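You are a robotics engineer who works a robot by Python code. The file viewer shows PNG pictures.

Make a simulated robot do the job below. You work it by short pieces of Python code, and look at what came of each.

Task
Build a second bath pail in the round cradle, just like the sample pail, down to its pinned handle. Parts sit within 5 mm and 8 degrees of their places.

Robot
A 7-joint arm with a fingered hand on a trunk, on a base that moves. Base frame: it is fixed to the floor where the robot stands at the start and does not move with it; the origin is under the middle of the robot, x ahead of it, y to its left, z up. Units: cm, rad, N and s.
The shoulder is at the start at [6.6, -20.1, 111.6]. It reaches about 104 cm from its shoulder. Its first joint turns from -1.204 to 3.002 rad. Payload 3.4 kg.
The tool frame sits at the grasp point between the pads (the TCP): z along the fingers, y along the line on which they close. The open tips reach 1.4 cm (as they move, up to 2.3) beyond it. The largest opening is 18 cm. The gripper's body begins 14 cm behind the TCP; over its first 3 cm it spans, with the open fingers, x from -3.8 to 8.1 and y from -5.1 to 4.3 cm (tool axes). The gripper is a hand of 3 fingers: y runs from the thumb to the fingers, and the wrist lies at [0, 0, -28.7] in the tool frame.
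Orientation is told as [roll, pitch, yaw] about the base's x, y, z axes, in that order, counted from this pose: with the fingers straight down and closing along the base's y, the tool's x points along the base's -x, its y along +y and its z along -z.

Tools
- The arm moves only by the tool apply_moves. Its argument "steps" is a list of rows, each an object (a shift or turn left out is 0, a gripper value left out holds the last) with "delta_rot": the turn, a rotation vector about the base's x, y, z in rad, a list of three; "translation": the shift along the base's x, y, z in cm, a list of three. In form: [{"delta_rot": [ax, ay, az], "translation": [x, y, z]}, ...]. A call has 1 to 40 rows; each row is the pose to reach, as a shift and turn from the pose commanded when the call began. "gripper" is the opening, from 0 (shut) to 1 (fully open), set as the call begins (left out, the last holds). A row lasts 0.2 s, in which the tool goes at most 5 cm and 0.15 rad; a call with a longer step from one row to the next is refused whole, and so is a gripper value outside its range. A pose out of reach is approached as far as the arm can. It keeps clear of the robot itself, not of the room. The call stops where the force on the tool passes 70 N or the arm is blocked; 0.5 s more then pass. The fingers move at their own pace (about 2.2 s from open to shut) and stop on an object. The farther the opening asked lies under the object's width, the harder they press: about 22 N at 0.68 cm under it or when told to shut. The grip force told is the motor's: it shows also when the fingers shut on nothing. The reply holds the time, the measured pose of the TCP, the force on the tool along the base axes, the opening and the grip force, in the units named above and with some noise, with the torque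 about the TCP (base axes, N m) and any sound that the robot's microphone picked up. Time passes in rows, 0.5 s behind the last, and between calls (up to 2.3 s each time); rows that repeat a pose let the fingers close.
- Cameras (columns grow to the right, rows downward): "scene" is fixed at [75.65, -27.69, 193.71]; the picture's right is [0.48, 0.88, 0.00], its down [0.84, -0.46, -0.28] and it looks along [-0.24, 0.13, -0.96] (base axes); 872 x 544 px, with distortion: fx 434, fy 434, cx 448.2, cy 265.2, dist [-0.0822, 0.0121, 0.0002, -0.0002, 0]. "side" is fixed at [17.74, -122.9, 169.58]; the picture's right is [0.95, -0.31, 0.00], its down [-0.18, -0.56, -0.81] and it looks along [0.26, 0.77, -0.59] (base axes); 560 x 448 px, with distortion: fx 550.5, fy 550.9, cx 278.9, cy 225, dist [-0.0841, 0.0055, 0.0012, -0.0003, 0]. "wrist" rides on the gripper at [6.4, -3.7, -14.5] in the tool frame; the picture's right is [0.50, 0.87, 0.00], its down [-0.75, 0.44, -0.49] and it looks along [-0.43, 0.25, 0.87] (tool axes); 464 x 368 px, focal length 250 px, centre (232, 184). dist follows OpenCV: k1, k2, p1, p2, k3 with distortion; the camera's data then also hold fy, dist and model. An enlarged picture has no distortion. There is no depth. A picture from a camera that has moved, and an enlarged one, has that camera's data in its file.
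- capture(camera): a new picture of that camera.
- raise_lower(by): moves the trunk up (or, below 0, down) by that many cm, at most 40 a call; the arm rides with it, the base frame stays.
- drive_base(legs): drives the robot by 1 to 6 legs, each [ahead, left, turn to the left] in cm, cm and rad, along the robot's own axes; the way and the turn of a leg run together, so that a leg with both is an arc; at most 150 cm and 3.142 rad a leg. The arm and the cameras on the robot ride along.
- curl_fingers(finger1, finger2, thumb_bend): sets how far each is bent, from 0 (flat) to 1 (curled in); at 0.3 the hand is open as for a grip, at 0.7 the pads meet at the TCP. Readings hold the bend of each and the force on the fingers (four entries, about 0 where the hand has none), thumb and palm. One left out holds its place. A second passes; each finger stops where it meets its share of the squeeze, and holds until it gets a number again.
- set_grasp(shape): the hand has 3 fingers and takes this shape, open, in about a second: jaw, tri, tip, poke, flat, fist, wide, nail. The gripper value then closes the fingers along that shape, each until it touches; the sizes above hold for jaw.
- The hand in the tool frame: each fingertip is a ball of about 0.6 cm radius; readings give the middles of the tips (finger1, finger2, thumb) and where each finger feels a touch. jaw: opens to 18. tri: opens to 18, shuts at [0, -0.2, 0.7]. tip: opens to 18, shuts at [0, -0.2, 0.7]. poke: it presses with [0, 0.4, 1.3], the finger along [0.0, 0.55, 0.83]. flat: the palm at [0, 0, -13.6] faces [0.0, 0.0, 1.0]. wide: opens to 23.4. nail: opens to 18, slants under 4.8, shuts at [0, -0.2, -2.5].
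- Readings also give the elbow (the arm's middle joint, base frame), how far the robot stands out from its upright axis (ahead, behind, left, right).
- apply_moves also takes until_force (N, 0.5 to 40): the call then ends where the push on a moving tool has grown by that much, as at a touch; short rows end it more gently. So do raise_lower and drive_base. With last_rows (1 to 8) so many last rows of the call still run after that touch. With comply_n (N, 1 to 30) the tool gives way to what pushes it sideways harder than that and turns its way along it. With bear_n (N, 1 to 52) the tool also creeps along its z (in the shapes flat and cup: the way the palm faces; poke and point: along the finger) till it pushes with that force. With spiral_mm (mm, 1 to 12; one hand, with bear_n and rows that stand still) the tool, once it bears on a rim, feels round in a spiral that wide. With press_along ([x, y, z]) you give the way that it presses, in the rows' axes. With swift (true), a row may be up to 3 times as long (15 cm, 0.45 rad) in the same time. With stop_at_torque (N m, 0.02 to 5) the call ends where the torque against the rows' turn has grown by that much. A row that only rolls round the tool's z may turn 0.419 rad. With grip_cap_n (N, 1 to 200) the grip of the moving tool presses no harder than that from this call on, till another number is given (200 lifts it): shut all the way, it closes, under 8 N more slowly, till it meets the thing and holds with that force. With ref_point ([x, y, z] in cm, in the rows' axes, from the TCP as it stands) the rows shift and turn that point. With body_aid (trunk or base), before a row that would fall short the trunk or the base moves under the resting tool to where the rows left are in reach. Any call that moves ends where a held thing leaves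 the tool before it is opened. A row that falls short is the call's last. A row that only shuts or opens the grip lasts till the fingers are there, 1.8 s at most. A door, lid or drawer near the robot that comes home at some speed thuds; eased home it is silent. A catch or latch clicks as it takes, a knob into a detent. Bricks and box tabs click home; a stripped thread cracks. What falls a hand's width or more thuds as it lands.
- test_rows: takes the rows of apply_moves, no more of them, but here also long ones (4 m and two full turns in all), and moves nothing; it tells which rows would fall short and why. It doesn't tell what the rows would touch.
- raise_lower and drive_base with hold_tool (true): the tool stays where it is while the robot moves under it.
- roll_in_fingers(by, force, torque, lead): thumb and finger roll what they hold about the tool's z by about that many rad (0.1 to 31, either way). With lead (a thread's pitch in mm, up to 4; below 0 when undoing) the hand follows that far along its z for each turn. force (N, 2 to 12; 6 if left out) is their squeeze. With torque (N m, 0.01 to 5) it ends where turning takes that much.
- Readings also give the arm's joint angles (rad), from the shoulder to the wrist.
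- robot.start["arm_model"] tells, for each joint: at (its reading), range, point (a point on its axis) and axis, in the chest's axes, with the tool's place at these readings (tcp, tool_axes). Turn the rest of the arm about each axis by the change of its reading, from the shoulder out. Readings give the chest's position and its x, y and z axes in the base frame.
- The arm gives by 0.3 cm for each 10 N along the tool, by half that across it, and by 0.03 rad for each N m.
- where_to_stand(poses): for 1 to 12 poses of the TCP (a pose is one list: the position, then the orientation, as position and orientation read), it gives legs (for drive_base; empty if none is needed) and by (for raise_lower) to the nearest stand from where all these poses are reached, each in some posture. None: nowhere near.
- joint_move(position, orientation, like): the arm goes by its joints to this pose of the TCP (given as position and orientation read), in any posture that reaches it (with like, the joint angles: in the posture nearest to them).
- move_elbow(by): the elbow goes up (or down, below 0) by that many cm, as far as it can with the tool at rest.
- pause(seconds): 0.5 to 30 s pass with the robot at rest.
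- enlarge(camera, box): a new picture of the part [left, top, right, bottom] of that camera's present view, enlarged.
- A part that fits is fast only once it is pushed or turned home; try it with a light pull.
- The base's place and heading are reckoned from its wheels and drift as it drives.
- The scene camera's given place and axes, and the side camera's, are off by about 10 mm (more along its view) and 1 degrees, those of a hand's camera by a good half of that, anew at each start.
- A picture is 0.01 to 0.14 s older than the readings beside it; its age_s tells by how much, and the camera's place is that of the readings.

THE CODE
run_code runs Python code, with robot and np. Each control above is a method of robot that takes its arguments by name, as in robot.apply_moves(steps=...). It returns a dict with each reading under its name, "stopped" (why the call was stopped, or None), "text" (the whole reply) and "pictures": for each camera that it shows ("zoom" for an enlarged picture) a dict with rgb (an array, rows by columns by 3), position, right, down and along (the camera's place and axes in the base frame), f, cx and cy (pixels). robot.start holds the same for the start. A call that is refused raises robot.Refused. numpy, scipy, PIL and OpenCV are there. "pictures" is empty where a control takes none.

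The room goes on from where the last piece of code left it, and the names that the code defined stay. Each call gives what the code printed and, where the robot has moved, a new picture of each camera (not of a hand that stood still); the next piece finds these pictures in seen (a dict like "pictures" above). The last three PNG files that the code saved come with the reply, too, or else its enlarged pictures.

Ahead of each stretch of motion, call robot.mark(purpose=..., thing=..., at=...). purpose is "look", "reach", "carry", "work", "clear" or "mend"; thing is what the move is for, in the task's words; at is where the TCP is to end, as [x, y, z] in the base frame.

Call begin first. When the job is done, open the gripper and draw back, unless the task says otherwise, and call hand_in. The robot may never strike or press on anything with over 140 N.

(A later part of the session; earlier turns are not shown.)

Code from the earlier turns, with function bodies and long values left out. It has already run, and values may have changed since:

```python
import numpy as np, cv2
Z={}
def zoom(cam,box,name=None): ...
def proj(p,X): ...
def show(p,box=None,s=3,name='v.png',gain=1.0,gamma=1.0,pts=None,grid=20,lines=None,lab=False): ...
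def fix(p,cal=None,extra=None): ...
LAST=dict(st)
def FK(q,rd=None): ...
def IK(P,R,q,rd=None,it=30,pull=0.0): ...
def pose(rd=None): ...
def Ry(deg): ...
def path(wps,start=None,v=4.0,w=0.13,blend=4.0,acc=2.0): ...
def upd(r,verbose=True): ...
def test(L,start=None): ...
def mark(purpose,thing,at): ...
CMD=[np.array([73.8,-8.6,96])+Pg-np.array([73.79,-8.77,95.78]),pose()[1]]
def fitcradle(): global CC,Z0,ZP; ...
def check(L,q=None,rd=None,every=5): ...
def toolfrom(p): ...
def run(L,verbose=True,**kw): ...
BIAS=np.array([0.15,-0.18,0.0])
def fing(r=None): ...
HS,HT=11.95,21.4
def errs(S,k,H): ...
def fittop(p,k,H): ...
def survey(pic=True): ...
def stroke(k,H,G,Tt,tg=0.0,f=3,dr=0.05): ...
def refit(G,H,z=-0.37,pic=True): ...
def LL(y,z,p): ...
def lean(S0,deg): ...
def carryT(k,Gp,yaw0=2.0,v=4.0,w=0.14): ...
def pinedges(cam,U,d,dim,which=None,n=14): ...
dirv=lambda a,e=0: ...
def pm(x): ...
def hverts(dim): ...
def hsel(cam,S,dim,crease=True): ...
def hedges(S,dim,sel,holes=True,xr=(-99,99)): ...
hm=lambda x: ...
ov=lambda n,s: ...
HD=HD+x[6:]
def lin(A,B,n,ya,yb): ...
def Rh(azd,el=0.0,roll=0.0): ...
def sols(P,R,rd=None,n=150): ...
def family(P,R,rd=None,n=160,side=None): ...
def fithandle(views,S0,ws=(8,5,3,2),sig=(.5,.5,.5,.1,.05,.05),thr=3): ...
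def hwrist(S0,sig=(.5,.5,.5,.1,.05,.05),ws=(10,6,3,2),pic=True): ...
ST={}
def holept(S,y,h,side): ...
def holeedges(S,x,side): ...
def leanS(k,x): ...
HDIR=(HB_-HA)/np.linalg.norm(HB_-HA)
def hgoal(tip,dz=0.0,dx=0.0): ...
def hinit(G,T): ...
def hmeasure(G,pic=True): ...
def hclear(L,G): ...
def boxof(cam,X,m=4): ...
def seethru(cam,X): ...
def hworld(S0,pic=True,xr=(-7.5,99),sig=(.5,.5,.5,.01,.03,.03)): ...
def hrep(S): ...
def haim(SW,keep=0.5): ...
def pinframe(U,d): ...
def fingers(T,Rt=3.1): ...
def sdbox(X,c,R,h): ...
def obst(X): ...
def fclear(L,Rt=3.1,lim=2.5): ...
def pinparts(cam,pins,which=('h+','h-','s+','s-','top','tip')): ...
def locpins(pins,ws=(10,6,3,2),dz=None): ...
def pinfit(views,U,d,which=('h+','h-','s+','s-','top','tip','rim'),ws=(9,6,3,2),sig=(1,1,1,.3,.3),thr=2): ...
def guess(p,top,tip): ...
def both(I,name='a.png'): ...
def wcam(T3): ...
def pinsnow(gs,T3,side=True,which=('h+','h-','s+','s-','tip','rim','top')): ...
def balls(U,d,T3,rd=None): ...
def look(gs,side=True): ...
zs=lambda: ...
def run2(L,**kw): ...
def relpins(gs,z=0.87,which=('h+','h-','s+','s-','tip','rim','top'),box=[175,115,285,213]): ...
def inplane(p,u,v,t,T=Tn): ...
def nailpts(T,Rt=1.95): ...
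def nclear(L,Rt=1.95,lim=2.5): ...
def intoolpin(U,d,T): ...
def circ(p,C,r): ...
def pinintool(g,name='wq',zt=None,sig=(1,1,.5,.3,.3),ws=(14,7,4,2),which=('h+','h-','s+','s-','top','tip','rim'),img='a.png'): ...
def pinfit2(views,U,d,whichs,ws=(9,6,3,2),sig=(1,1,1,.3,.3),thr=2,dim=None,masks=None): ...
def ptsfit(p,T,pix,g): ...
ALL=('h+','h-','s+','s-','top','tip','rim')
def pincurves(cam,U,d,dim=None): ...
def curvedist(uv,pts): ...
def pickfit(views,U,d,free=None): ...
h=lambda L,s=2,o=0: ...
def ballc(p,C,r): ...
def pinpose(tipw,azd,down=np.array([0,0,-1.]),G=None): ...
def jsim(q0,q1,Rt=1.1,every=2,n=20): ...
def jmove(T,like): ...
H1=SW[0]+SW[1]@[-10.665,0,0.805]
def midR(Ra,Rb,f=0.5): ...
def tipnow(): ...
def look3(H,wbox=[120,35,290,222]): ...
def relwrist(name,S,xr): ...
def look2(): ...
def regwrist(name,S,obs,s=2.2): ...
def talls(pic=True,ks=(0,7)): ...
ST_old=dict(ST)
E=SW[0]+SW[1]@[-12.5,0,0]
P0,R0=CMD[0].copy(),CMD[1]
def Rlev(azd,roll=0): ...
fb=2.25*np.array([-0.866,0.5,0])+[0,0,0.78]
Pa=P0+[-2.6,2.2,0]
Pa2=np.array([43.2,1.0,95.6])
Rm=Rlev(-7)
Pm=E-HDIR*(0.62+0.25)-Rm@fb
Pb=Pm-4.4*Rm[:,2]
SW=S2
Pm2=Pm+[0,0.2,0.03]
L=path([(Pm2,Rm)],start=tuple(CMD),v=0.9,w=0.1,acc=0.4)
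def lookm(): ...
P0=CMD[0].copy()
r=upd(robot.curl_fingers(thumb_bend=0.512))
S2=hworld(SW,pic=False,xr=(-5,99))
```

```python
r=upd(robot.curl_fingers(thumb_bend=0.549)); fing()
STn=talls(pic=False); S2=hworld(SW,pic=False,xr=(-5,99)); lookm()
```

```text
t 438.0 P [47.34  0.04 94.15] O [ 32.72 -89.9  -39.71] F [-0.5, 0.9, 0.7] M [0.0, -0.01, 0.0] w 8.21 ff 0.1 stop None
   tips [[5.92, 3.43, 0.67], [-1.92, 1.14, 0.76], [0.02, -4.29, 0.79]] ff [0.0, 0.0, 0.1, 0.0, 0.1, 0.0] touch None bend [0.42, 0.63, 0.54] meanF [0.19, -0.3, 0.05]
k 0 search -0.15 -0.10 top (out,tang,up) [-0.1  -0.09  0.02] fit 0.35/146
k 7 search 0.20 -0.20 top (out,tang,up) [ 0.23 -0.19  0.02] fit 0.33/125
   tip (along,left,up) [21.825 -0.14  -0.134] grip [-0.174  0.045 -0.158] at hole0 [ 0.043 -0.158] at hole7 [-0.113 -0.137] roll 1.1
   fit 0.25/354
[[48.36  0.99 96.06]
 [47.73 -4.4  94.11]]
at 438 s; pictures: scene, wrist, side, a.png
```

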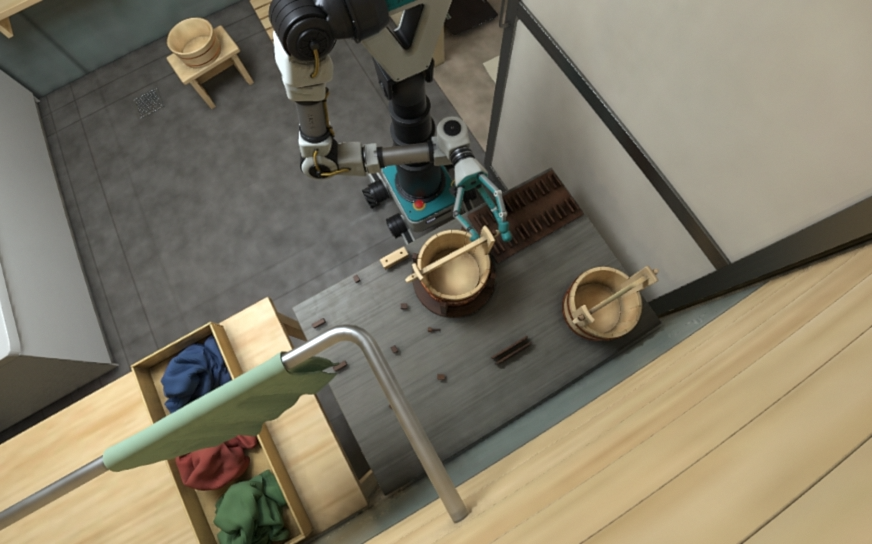

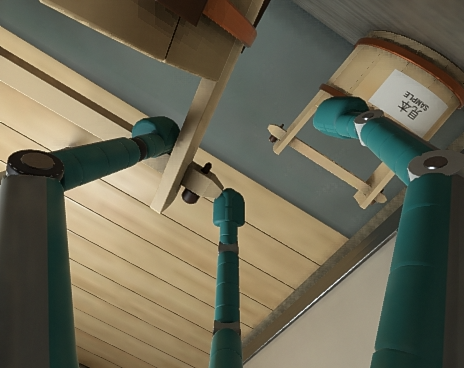

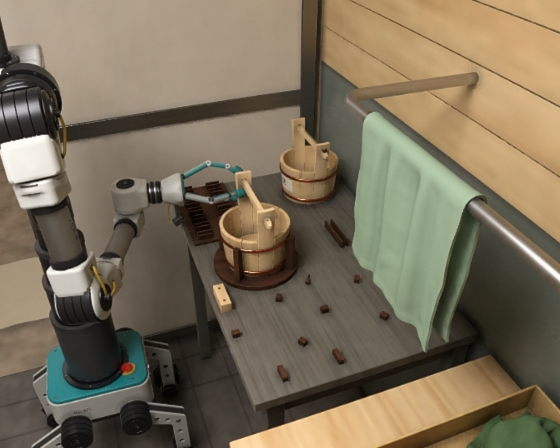

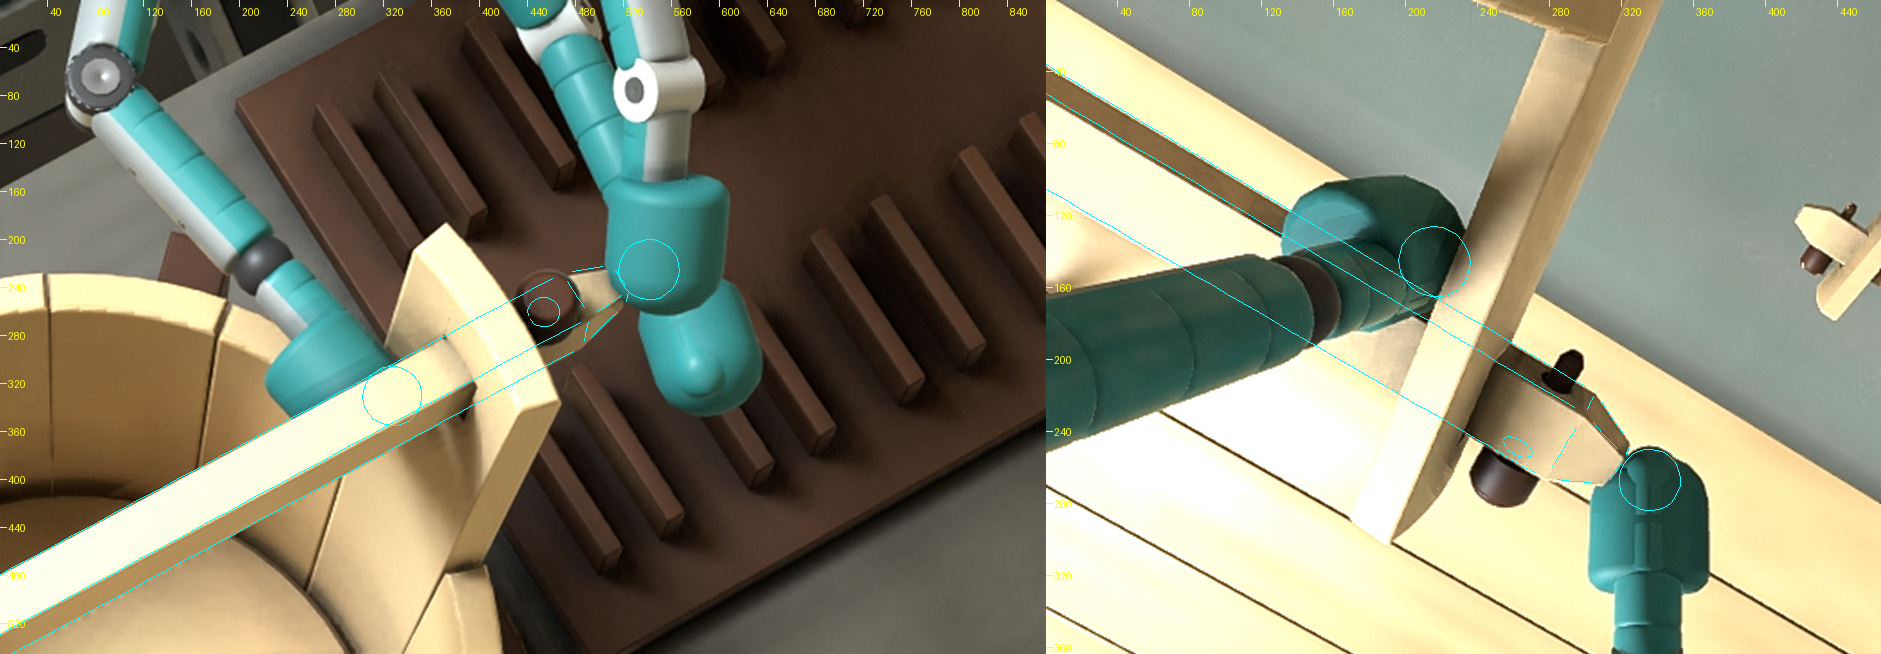

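```python
print(errs(ST_old[0],0,HT)[0],errs(ST_old[7],7,HT)[0])
r=upd(robot.curl_fingers(thumb_bend=0.556)); fing()
STn=talls(pic=False); S2=hworld(SW,pic=False,xr=(-5,99)); survey(pic=False)
```

```text
[ 0.121  0.028 -0.014] [ 0.204 -0.073  0.013]
t 438.9 P [47.34  0.03 94.15] O [ 29.97 -90.01 -36.84] F [-0.6, -1.2, -0.2] M [0.0, 0.0, -0.02] w 8.01 ff 0.2 stop None
   tips [[5.92, 3.43, 0.67], [-1.92, 1.14, 0.76], [-0.02, -3.98, 0.77]] ff [0.0, 0.1, 0.0, 0.0, 0.2, 0.0] touch None bend [0.42, 0.63, 0.55] meanF [0.34, -0.27, 0.08]
k 0 search 0.15 -0.10 top (out,tang,up) [ 0.19 -0.11 -0.01] fit 0.36/145
k 7 search 0.15 -0.20 top (out,tang,up) [ 0.18 -0.2   0.03] fit 0.34/129
   tip (along,left,up) [21.823 -0.152 -0.126] grip [-0.176  0.056 -0.182] at hole0 [ 0.054 -0.182] at hole7 [-0.121 -0.135] roll 1.1
   fit 0.26/356
 k0 r+0.16 t-0.11 | k1 r+0.03 t+0.13 | k2 r+0.08 t+0.05 | k3 r+0.13 t-0.01 | k4 r+0.13 t-0.01 | k5 r+0.14 t+0.01 | k6 r+0.11 t-0.11 | k7 r+0.21 t-0.20 | k8 r-0.01 t-0.17 | k9 r-0.04 t-0.09 | k10 r-0.05 t-0.09 | k11 r-0.06 t-0.20 | k12 r-0.08 t-0.18 | k13 r+0.05 t+0.04 |
  bottom moved [0.045 0.026] 56
at 439 s; pictures: scene, wrist, side, 753_zoom.png, 755_zoom.png, 756_zoom.png
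```

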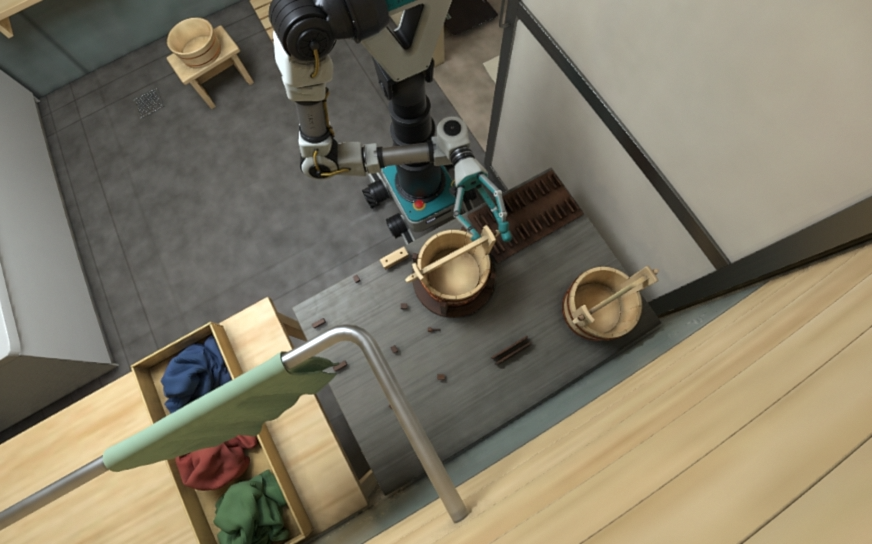

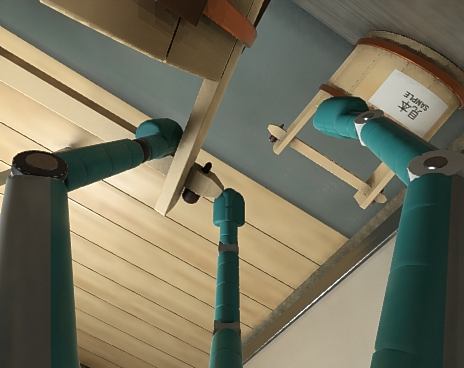

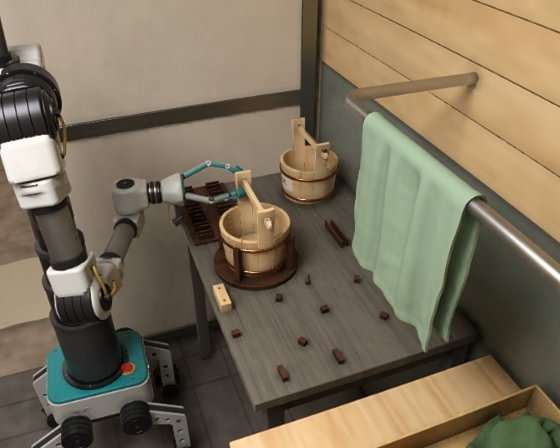

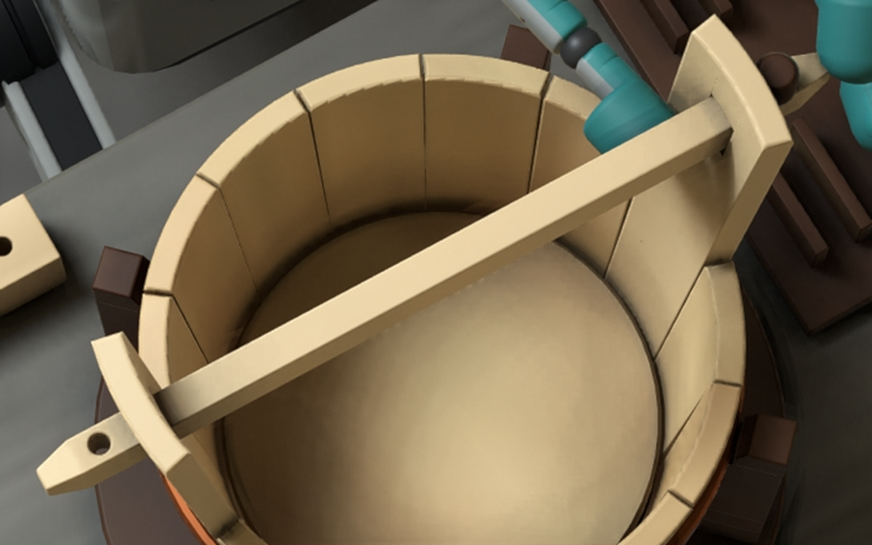

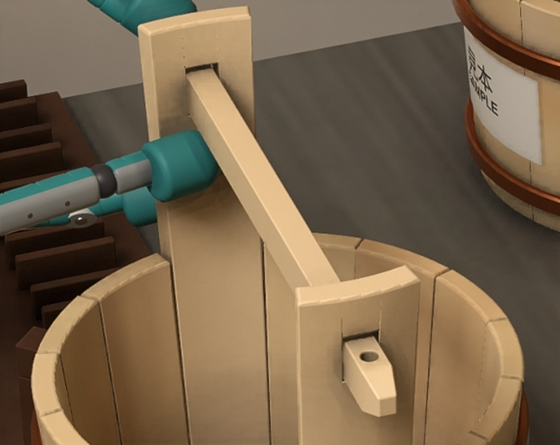

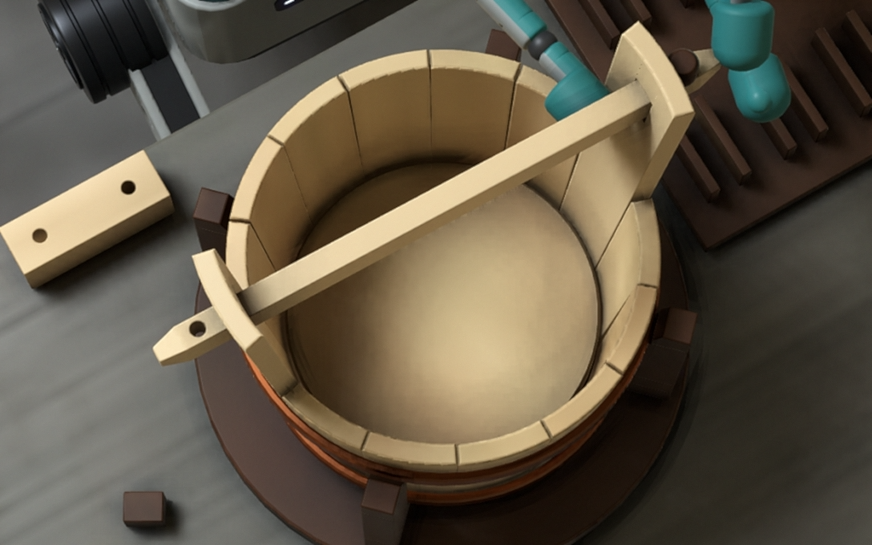

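```python
SW=S2; ST[0],ST[7]=STn[0],STn[7]; H2=SW[0]+SW[1]@[10.665,0,0.805]; print('H2',H2,'face',holept(ST[7],0,H2[2]-Z0,1),holept(ST[7],0,21.35,1))
U,d=np.array([58.74,-24.2,76.645]),dirv(np.radians(61),0)
pts=[U+[a,b,c] for a in (-4,4) for b in (-4,4) for c in (0,1)]
zoom('scene',boxof('scene',pts,1),'pa'); zoom('side',boxof('side',pts,1),'pb')
U2,D2,e,n=pinfit([fix('pa'),fix('pb')],U,d,sig=(1,1,.05,.3,.2),ws=(9,5,3,2)); print(U2,D2,e,n,np.degrees(np.arctan2(D2[1],D2[0])))
both([show(p,s=s,name=None,grid=0,gain=1.6,lines=[proj(p,X) for X,_ in pinparts(p['position'],[(U2,D2)],None)]) for p,s in ((fix('pa'),1.1),(fix('pb'),1.4))])
Hc=U2-0.55*D2; a2=np.degrees(np.arctan2(D2[1],D2[0]))
for f2az in (66,70,74):
    B0=Hc+2.6*dirv(np.radians(a2+27),0); C0=np.r_[(B0-2.6*dirv(np.radians(f2az),0))[:2],74.36]; print(f2az,C0,end=' '); nclear([(C0,Ry(f2az-30))],2.6,2)
for f2az in (74,78,82,86):
    print(f2az,end=' '); nclear([(np.r_[Hc[:2]+0.18*dirv(np.radians(28),0)[:2],74.2],Ry(f2az-30))],1.95,2)
```

```text
H2 [ 48.779 -22.923  96.834] face [ 48.807 -21.933  96.858] [ 48.794 -22.113  98.757]
[ 58.819 -24.205  76.655] [0.478 0.878 0.006] 0.2849031110411659 159 61.45177999877013
66 [ 57.569 -24.464  74.36 ] {'plate': (1.06, 0, 40), 'pail': (1.31, 0, 69), 'post': (1.13, 0, 69)}
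70 [ 57.737 -24.532  74.36 ] {'plate': (0.82, 0, 40), 'pail': (1.46, 0, 69), 'post': (1.22, 0, 69)}
74 [ 57.91  -24.588  74.36 ] {'plate': (0.58, 0, 40), 'pail': (1.6, 0, 69), 'post': (1.31, 0, 69)}
74 {'plate': (1.42, 0, 40), 'post': (1.51, 0, 69)}
78 {'plate': (1.06, 0, 40), 'post': (1.51, 0, 69)}
82 {'plate': (0.7, 0, 40), 'post': (1.51, 0, 69)}
86 {'plate': (0.36, 0, 40), 'pail': (1.69, 0, 44), 'post': (1.14, 0, 46)}
at 439 s; pictures: a.png
```

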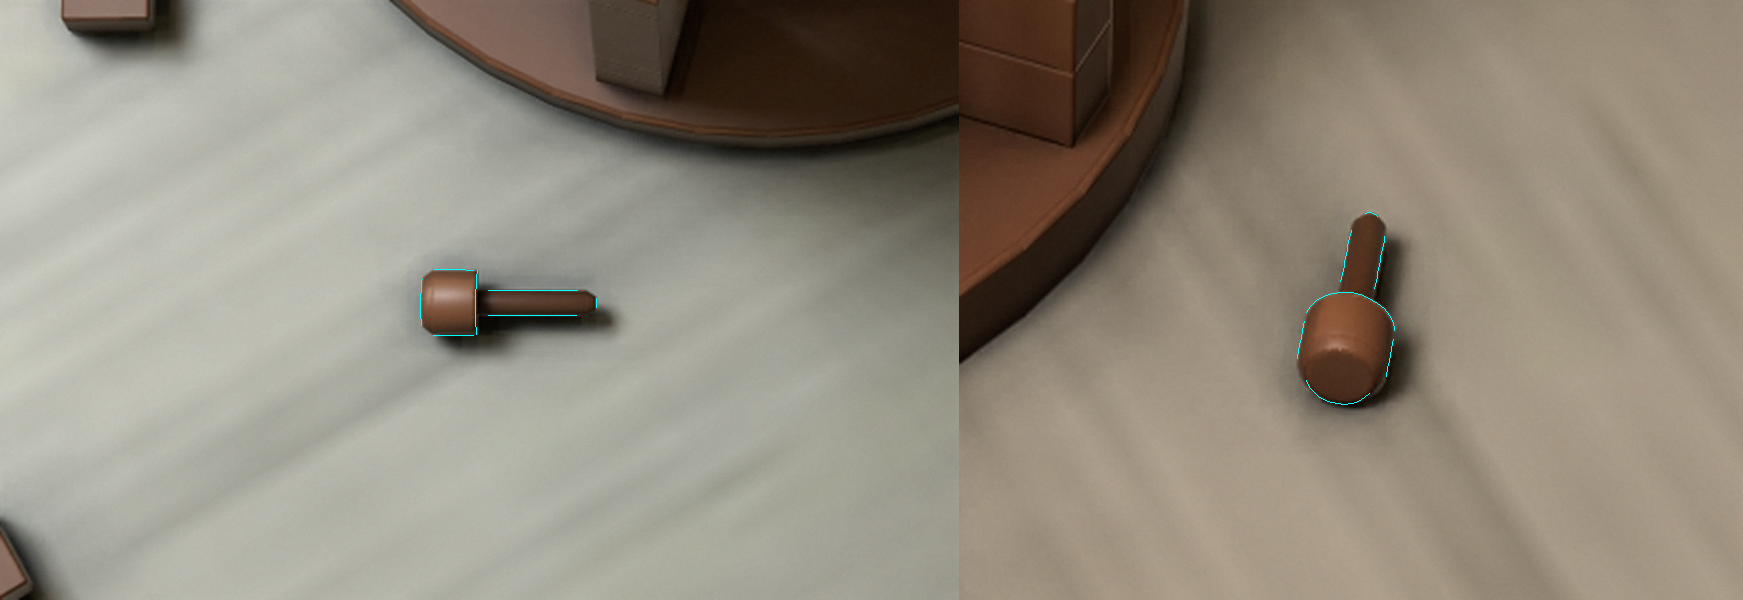

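```python
P0,R0=CMD[0].copy(),CMD[1]
Pr=P0-4.4*R0[:,2]+[0,0.1,0.3]; Rd=Ry(52)
LA=[(P0,R0)]+path([(Pr,R0,2.0),(Pr+[-0.3,0,5],R0)],start=(P0,R0),v=3,w=0.12,blend=2.5)
fclear(LA[1:],6.1,2.5)
for mid,f_ in (((57,-8,110),0.45),((58,-10,111),0.35),((56,-12,110),0.5)):
    LB=path([(np.array([44.5,-0.5,107]),midR(R0,Rd,0.05)),(np.array(mid,float),midR(R0,Rd,f_)),(np.array([59,-23,106.]),midR(R0,Rd,0.9)),(np.array([59.5,-24.5,100]),Rd)],start=LA[-1],v=4.5,w=0.125,blend=7)
    print(len(LA),len(LB),test(LA+LB)); fclear(LB[:4],6.1,4); nclear(LB,2.6,5)
B0=Hc+2.6*dirv(np.radians(a2+27),0); C0=np.r_[(B0-2.6*dirv(np.radians(70),0))[:2],74.36]
LC=path([(np.array([59.5,-24.5,84]),Rd),(np.r_[C0[:2],78.5],Ry(40)),(np.r_[C0[:2],76.0],Ry(40),1.5)],start=LB[-1],v=4.5,w=0.1,blend=4); nclear(LC,2.6,4)
q=IK(*LB[-1],np.array([1.9,0.9,-2.0,1.9,1.7,-1.3,-1.4]))[0]; check(LC,q,every=3)
```

```text
{'tall': (1.7, 0, 32), 'handle': (1.27, 0, 32)}
6 18 every row is in reach
fingertips at the last pose, as now bent (base frame): [[53.0, -26.9, 99.2], [59.7, -22.2, 99.2], [62.5, -26.8, 99.1]]
{'tall': (2.98, 3, 4), 'handle': (3.87, 1, 0)}
{'tall': (4.63, 4, 16)}
6 18 every row is in reach
fingertips at the last pose, as now bent (base frame): [[53.0, -26.9, 99.2], [59.7, -22.2, 99.2], [62.5, -26.8, 99.1]]
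{'tall': (2.63, 3, 5), 'handle': (3.87, 1, 0)}
{'tall': (4.54, 3, 16)}
6 18 would fall short: row 12, 13, 14, 15, 16, 17, 18, 19, 20, 21, 22, 23, 24 (row 12: the arm would meet the robot's body; short by 0.5 cm and 0.017 rad; another posture of the arm reaches the last pose; with body_aid the robot looks for a place from which the rows are in reach)
fingertips at the last pose, as now bent (base frame): [[53.0, -26.9, 99.2], [59.7, -22.2, 99.2], [62.5, -26.8, 99.1]]
{'tall': (2.61, 3, 4), 'handle': (3.87, 1, 0)}
{'tall': (4.79, 4, 16)}
{'plate': (1.49, 8, 32), 'pail': (2.16, 8, 69), 'post': (1.57, 7, 32), 'tall': (2.45, 7, 70), 'handle': (2.77, 3, 20)}
0 [ 59.5 -24.5  98.8] [ 1.88  0.79 -1.99  1.76  1.73 -1.34 -1.57] elb [ 30. -46. 135.] wr [ 60. -25. 127.] 0.000
3 [ 59.5 -24.5  86.7] [ 1.69  0.75 -2.06  1.71  1.6  -1.15 -1.55] elb [ 32. -45. 130.] wr [ 60. -25. 115.] 0.000
6 [ 57.8 -24.5  78.5] [ 1.57  0.73 -2.11  1.67  1.49 -1.02 -1.31] elb [ 33. -44. 126.] wr [ 58. -25. 107.] 0.000
8 [ 57.7 -24.5  76. ] [ 1.53  0.71 -2.12  1.64  1.47 -0.99 -1.3 ] elb [ 33. -43. 125.] wr [ 58. -25. 105.] 0.000
{'fore-rail': 3.2, 'fore-tallA': 3.6, 'hand-rail': 4.8, 'hand-table': 6.0, 'hand-pail': -1.8, 'hand-tallA': 1.9}
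at 439 s; pictures: scene, wrist, side
```

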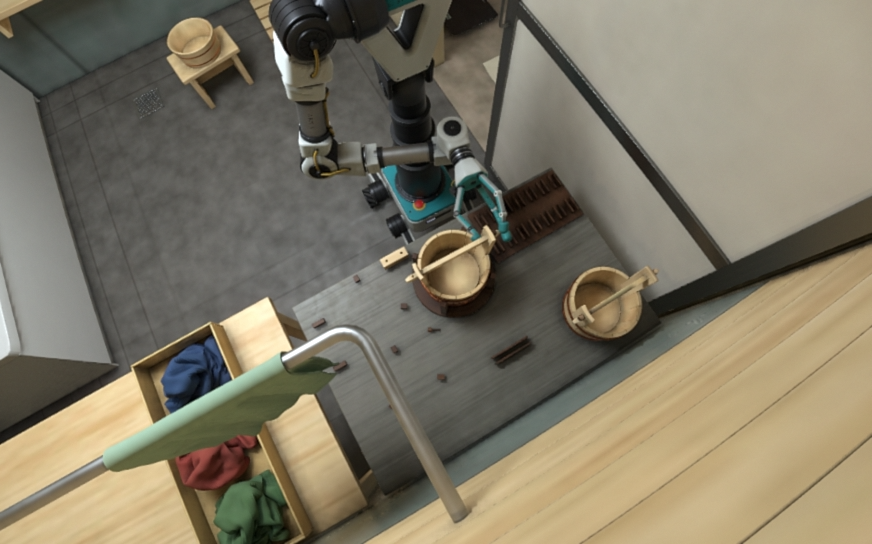

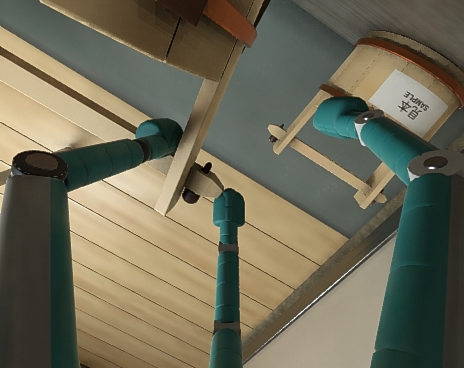

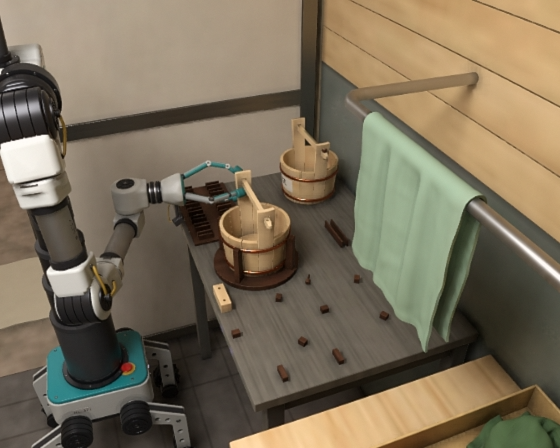

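```python
LB=path([(np.array([44.5,-0.5,107.5]),midR(R0,Rd,0.05)),(np.array([57,-8,110.]),midR(R0,Rd,0.43)),(np.array([59,-23,106.]),midR(R0,Rd,0.9)),(np.array([59.5,-24.5,100]),Rd)],start=LA[-1],v=4.5,w=0.125,blend=7)
t_=test(LA+LB); print(t_); assert t_.startswith('every')
mark('clear','tall stave',LA[-1][0])
r=run2([LA[0]]+LA,gripper=11.5/18); fing()
t_=test(LB); print(t_); assert t_.startswith('every')
mark('reach','pin',C0)
r=run2(LB,gripper=4.0/18); fing(); print(r['joint angles'],r['elbow'],r['chest position'])
```

```text
every row is in reach
fingertips at the last pose, as now bent (base frame): [[53.0, -26.9, 99.2], [59.7, -22.2, 99.2], [62.5, -26.8, 99.1]]
t 441.4 P [42.69  0.72 99.31] O [ -3.44 -89.84  -3.5 ] F [0.0, -1.1, 0.4] M [0.03, -0.01, -0.01] w 11.62 ff 0.0 stop None
   err [-0.1   -0.081 -0.17 ] [0.01 0.16 0.07]
   tips [[5.54, 3.23, 0.7], [-5.48, 3.19, 0.74], [-0.07, -6.37, 0.78]] ff [0.0, 0.0, 0.0, 0.1, 0.0, 0.0] touch None bend [0.45, 0.45, 0.44] meanF None
every row is in reach
fingertips at the last pose, as now bent (base frame): [[53.4, -26.7, 99.2], [60.2, -18.1, 99.2], [64.4, -28.3, 99.1]]
t 445.6 P [ 59.47 -24.21  99.9 ] O [ 0.17  0.06 51.91] F [0.3, 0.1, -0.9] M [0.0, 0.0, 0.04] w 4.0 ff 0.2 stop None
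   err [ 0.12  0.11 -0.1 ] [ 0.06  0.17 -0.09]
   tips [[2.25, 1.35, -2.5], [-2.32, 1.29, -2.53], [0.01, -2.74, -2.45]] ff [0.1, 0.0, 0.0, 0.0, 0.0, 0.0] touch None bend [0.66, 0.66, 0.48] meanF None
[1.169, 0.75, -0.986, 1.789, 1.319, -1.911, -1.569] [30.74, -44.15, 117.96] [0.99, -0.48, 128.43]
at 446 s; pictures: scene, wrist, side
```

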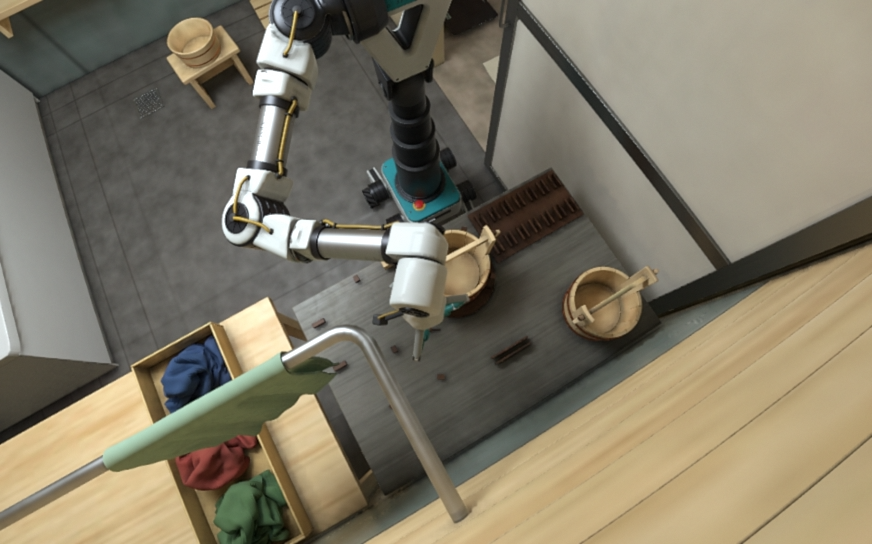

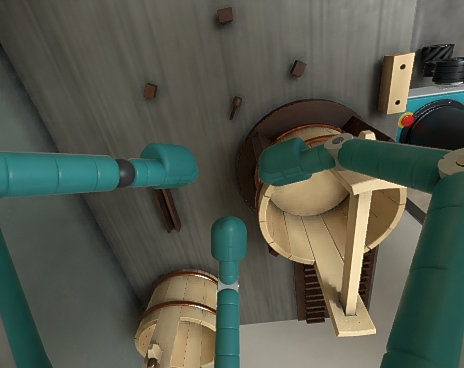

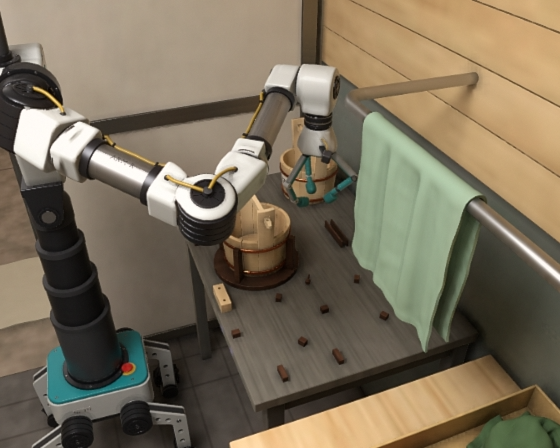

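```python
LC=path([(np.array([59.5,-24.5,84]),Rd),(np.r_[C0[:2],78.5],Ry(40)),(np.r_[C0[:2],75.6],Ry(40),1.5)],start=tuple(CMD),v=4.5,w=0.1,blend=4)
q=check(LC+[(C0,Ry(40))],every=3)
def armgap(q):
    p,R,pts,_=FK(q); X=np.r_[np.linspace(pts[3],pts[4],10),np.linspace(pts[4],pts[5],20),np.linspace(pts[5],pts[6],5),np.linspace(pts[6],p-14*R[:,2],10)]
    o=obst(X); return {k:(round(float(o[k].min()),1),int(o[k].argmin())) for k in ('tall','handle')}
print(armgap(q), FK(q)[2].round(1))
last=-99
for a,m,q,el in family(C0,Ry(40),n=60):
    if a-last>12 and q[5]<0: print('   %.0f m %.2f'%(a,m),q.round(2),el.round(0),armgap(q)); last=a
```

```text
0 [ 59.5 -24.5  98.9] [ 1.15  0.75 -0.98  1.77  1.3  -1.9  -1.59] elb [ 31. -45. 117.] wr [ 60. -25. 128.] 0.000
3 [ 59.5 -24.5  88. ] [ 0.96  0.72 -0.99  1.71  1.13 -1.75 -1.66] elb [ 29. -44. 112.] wr [ 60. -25. 117.] 0.000
6 [ 58.  -24.5  79.3] [ 0.82  0.7  -1.01  1.66  1.01 -1.63 -1.52] elb [ 26. -43. 108.] wr [ 58. -25. 108.] 0.000
9 [ 57.7 -24.5  75.6] [ 0.78  0.68 -1.03  1.61  0.97 -1.56 -1.5 ] elb [ 26. -42. 106.] wr [ 58. -25. 104.] 0.000
10 [ 57.7 -24.5  74.4] [ 0.77  0.67 -1.04  1.58  0.96 -1.54 -1.51] elb [ 26. -42. 106.] wr [ 58. -25. 103.] 0.000
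{'fore-rail': 3.8, 'fore-tallA': 1.4, 'hand-rail': 4.8, 'hand-table': 4.4, 'hand-pail': -1.9, 'hand-tallA': 1.9}
{'tall': (7.0, 25), 'handle': (7.5, 23)} [[  2.6 -13.  128.4]
 [  2.6 -20.5 128.3]
 [  8.8 -27.7 121.7]
 [ 25.6 -42.1 106.1]
 [ 35.6 -36.3 103.9]
 [ 57.7 -24.5 103.1]
 [ 57.7 -24.5  97.6]]
   40 m 0.00 [ 1.74  0.5  -2.56  1.62  1.73 -0.66 -1.29] [ 37. -37. 131.] {'tall': (7.2, 33), 'handle': (8.4, 37)}
   93 m 0.72 [ 1.1   0.76 -1.54  1.61  1.19 -1.29 -1.38] [ 29. -45. 114.] {'tall': (7.2, 33), 'handle': (8.4, 37)}
   132 m 0.33 [ 0.63  0.55 -0.78  1.56  0.79 -1.67 -1.63] [ 24. -39. 102.] {'tall': (6.1, 25), 'handle': (6.1, 23)}
   159 m 0.17 [ 0.49  0.28 -0.4   1.5   0.43 -1.84 -1.89] [ 22. -30.  96.] {'tall': (3.7, 20), 'handle': (3.7, 21)}
   173 m 0.13 [ 0.47  0.13 -0.22  1.46  0.21 -1.88 -2.06] [ 22. -25.  95.] {'tall': (1.8, 20), 'handle': (3.2, 21)}
   212 m 0.12 [ 0.57 -0.28  0.33  1.33 -0.42 -1.79 -2.52] [ 25. -11.  98.] {'tall': (2.5, 22), 'handle': (3.8, 20)}
   314 m 0.01 [ 1.67 -0.38  2.56  1.24 -2.1  -0.73 -2.84] [ 39.  -8. 129.] {'tall': (7.2, 33), 'handle': (8.4, 37)}
at 446 s; pictures: none, as the robot has not moved
```

```python
LC=path([(np.array([59.5,-24.5,84]),Rd),(np.r_[C0[:2]+[0.15,0],78.3],Ry(40))],start=tuple(CMD),v=4.0,w=0.1,blend=4)
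r=run2(LC+[LC[-1]]); fing(); print(r['joint angles'],r['elbow']); qn=np.array(r['joint angles']); print(armgap(qn),armgap(IK(C0,Ry(40),qn)[0]))
zoom('wrist',[175,125,295,220],'wq'); Tq=toolfrom(Z['wq']); pq=fix('wq')
U,d,e,n=pinfit([pq],U2,D2,sig=(1,1,.02,.3,.03),ws=(14,7,4,2)); print(U,d,e,n,U2,Tq[0],CMD[0])
show(pq,s=2,name='a.png',grid=0,gain=1.6,lines=[proj(pq,X) for X,_ in pinparts(pq['position'],[(U,d)],None)])
```

```text
t 447.8 P [ 57.68 -24.31  78.2 ] O [ 0.34  0.11 40.05] F [0.8, 0.5, -0.2] M [-0.04, 0.01, -0.01] w 4.0 ff 0.1 stop None
   err [-0.057  0.042 -0.1  ] [0.19 0.31 0.05]
   tips [[2.25, 1.35, -2.5], [-2.32, 1.29, -2.53], [0.01, -2.74, -2.45]] ff [0.0, 0.1, 0.0, 0.0, 0.1, 0.1] touch None bend [0.66, 0.66, 0.48] meanF None
[0.904, 0.745, -1.166, 1.679, 1.079, -1.534, -1.429] [27.0, -43.98, 110.36]
{'tall': (6.9, 38), 'handle': (8.0, 41)} {'tall': (7.2, 33), 'handle': (8.1, 24)}
[ 58.752 -24.271  76.64 ] [ 0.476  0.879 -0.004] 0.28401412681601906 87 [ 58.819 -24.205  76.655] [ 57.784 -24.601  78.146] [ 57.887 -24.532  78.3  ]
at 448 s; pictures: scene, wrist, side, a.png
```

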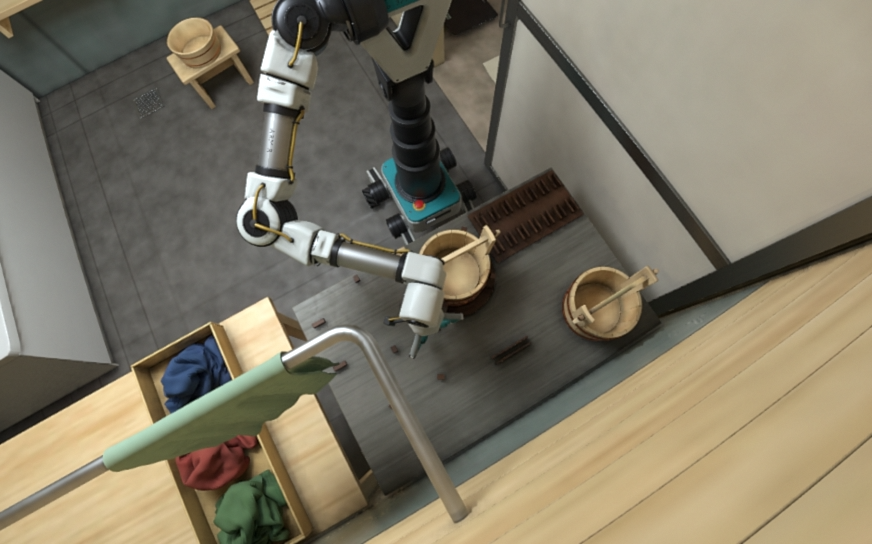

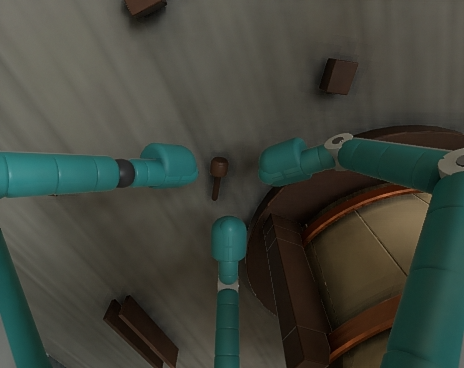

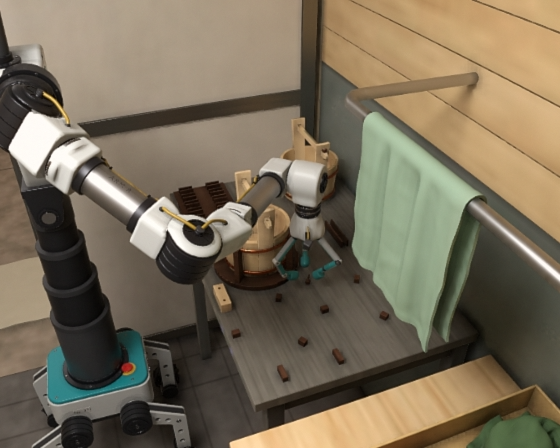

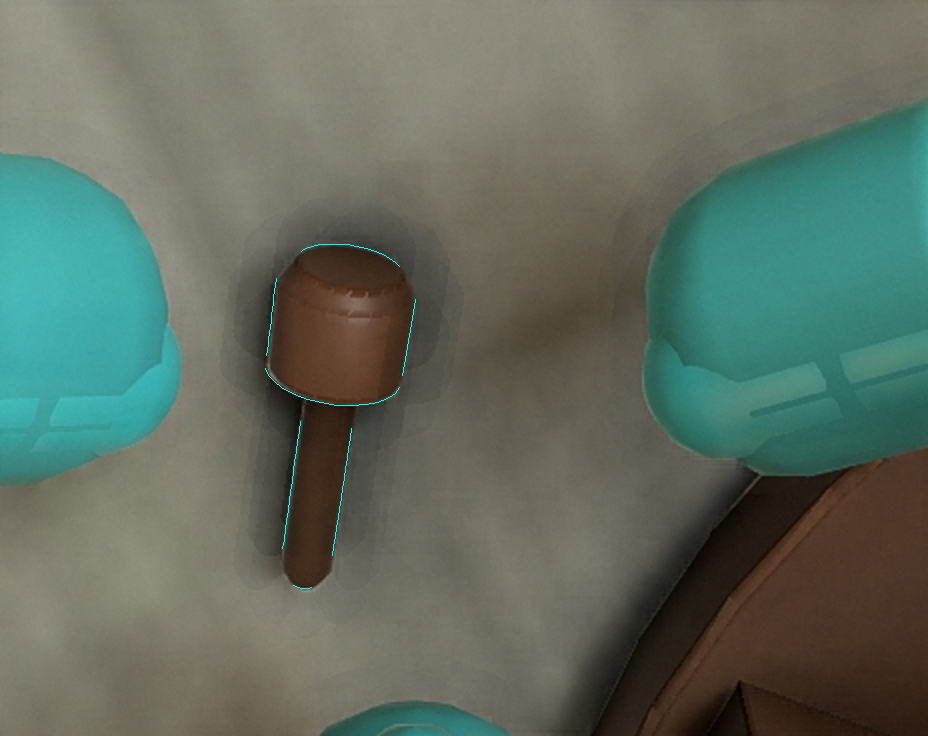

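```python
R40=Ry(40); off=R40@np.array(LAST['fingertips'][1]); off[2]=0
def ballpose(azd,rad,z): return (np.r_[(Hc+rad*dirv(np.radians(azd),0)-off)[:2],z],R40)
T0=ballpose(a2+27,2.6,74.52); print(T0[0])
L=path([(T0[0]+[0,0,1.5],R40),(T0[0],R40,0.6)],start=tuple(CMD),v=1.3,w=0.1,blend=1,acc=0.5); nclear(L,2.65,2)
r=run(L+[L[-1]],until_force=3); fing()
if not r['stopped']:
    z=CMD[0][2]+np.clip(74.45-r['position'][2],-0.1,0.1)
    L=[ballpose(a,rad,z) for a,rad in ((a2+24,2.58),(a2+18,2.55),(a2+11,2.5),(a2+4,2.5),(a2-3,2.5),(a2-8,2.5),(a2-10,2.5),(a2-10,2.5))]
    mark('work','pin',L[-1][0])
    r=run2(L); fing()
zoom('wrist',[165,150,285,245],'wq'); show(Z['wq'],s=2,name='a.png',gain=1.7)
```

```text
[ 57.679 -24.568  74.52 ]
{'plate': (0.82, 5, 40), 'pail': (1.51, 5, 69), 'post': (1.33, 5, 69)}
t 449.8 P [ 57.4  -24.35  74.54] O [ 0.34  0.11 40.05] F [-0.3, -0.7, 0.4] M [0.02, 0.01, 0.0] w 4.0 ff 0.0 stop None
   err [-0.129  0.038  0.02 ] [0.19 0.31 0.05]
   tips [[2.25, 1.35, -2.5], [-2.32, 1.29, -2.53], [0.01, -2.74, -2.45]] ff [0.1, 0.0, 0.1, 0.0, 0.0, 0.0] touch None bend [0.66, 0.66, 0.48] meanF None
t 451.6 P [ 59.11 -25.04  74.33] O [ 0.34  0.11 40.05] F [0.2, -0.3, 0.1] M [0.01, 0.01, 0.02] w 4.0 ff 0.0 stop None
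   err [ 0.094 -0.008 -0.1  ] [0.19 0.31 0.05]
   tips [[2.25, 1.35, -2.5], [-2.32, 1.29, -2.53], [0.01, -2.74, -2.45]] ff [0.1, 0.0, 0.0, 0.1, 0.0, 0.0] touch None bend [0.66, 0.66, 0.48] meanF None
at 452 s; pictures: scene, wrist, side, a.png
```

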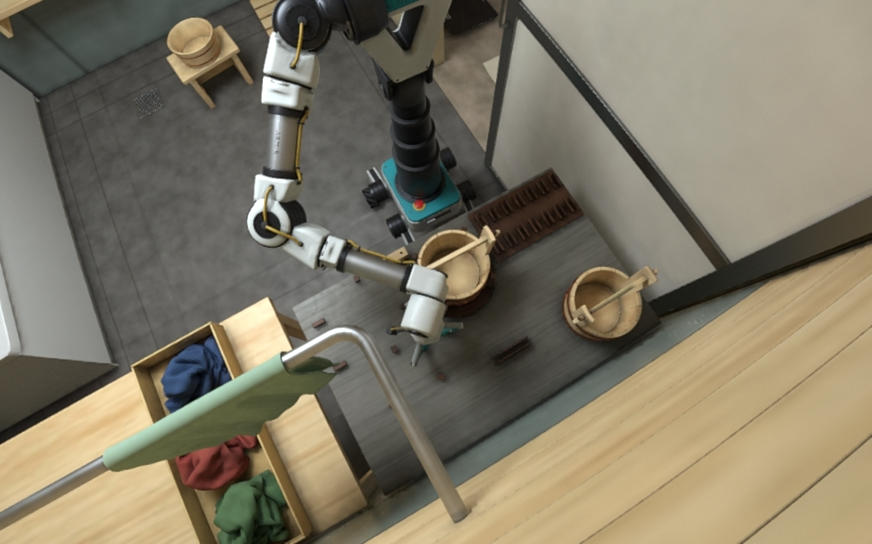

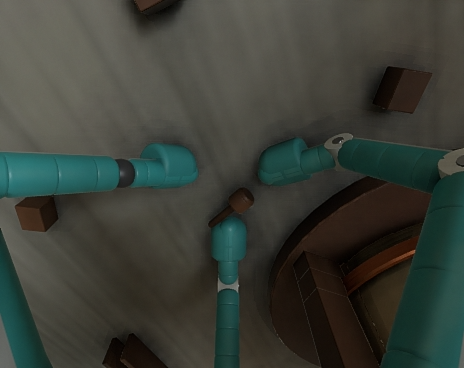

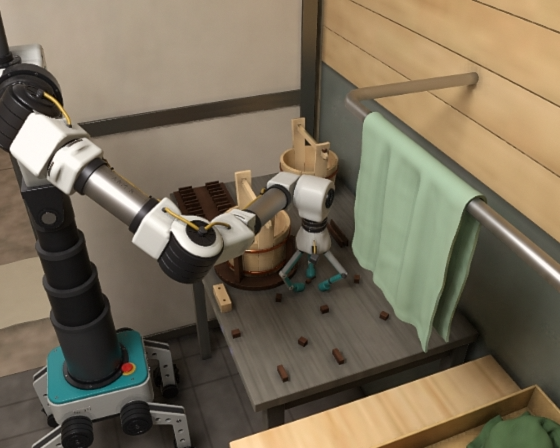

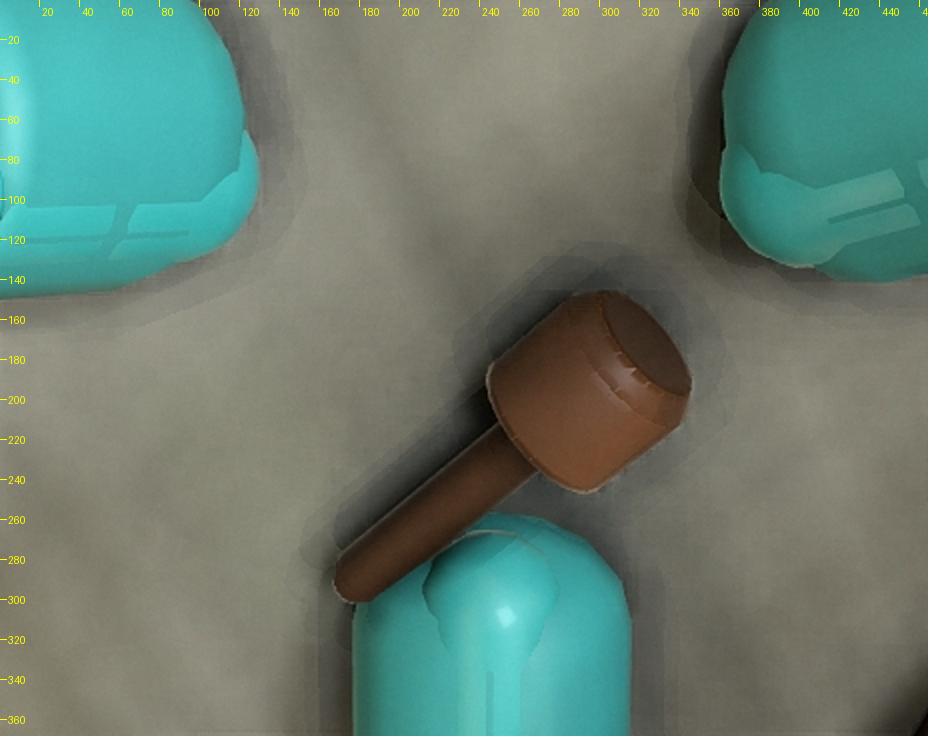

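```python
Tq=toolfrom(Z['wq']); Tq=(np.r_[Tq[0][:2],74.35],Tq[1]); pq=wcam(Tq)
U,d,e,n=pinfit2([pq],*guess(pq,(322,172),(175,292)),[ALL],sig=(1,1,.02,.3,.15),ws=(14,9,5,3,2)); print(U,d,e,n,np.degrees(np.arctan2(d[1],d[0]))); intoolpin(U,d,Tq)
show(pq,s=2,name='a.png',grid=0,gain=1.6,lines=[proj(pq,X) for X,_ in pinparts(pq['position'],[(U,d)],None)]+[ballc(pq,Tq[0]+Tq[1]@np.array(t),0.6) for t in LAST['fingertips']])
U2,D2=U,d; a2=np.degrees(np.arctan2(d[1],d[0])); dh=dirv(np.radians(a2),0)
print(Tq[0],CMD[0],pose()[0]+BIAS)
for rel in (50,55,60):
    Pg=np.r_[(U2-0.36*dh)[:2],74.25]; print(rel,Pg,end=' '); nclear([(Pg,Ry(a2+rel-30))],1.95,2)
```

```text
[ 59.276 -24.223  76.622] [ 0.895  0.443 -0.054] 0.2740779474808006 85 26.3385175909706
   U tool [-0.56  0.83 -2.27] dir [-0.97  -0.237  0.055] angle -166.2
[ 59.378 -25.207  74.35 ] [ 59.166 -25.212  74.43 ] [ 59.26 -25.22  74.33]
50 [ 58.954 -24.383  74.25 ] {'plate': (1.3, 0, 40), 'post': (1.49, 0, 69)}
55 [ 58.954 -24.383  74.25 ] {'plate': (0.85, 0, 40), 'post': (1.49, 0, 69)}
60 [ 58.954 -24.383  74.25 ] {'plate': (0.42, 0, 40), 'pail': (1.78, 0, 44), 'post': (1.36, 0, 47)}
at 452 s; pictures: a.png
```

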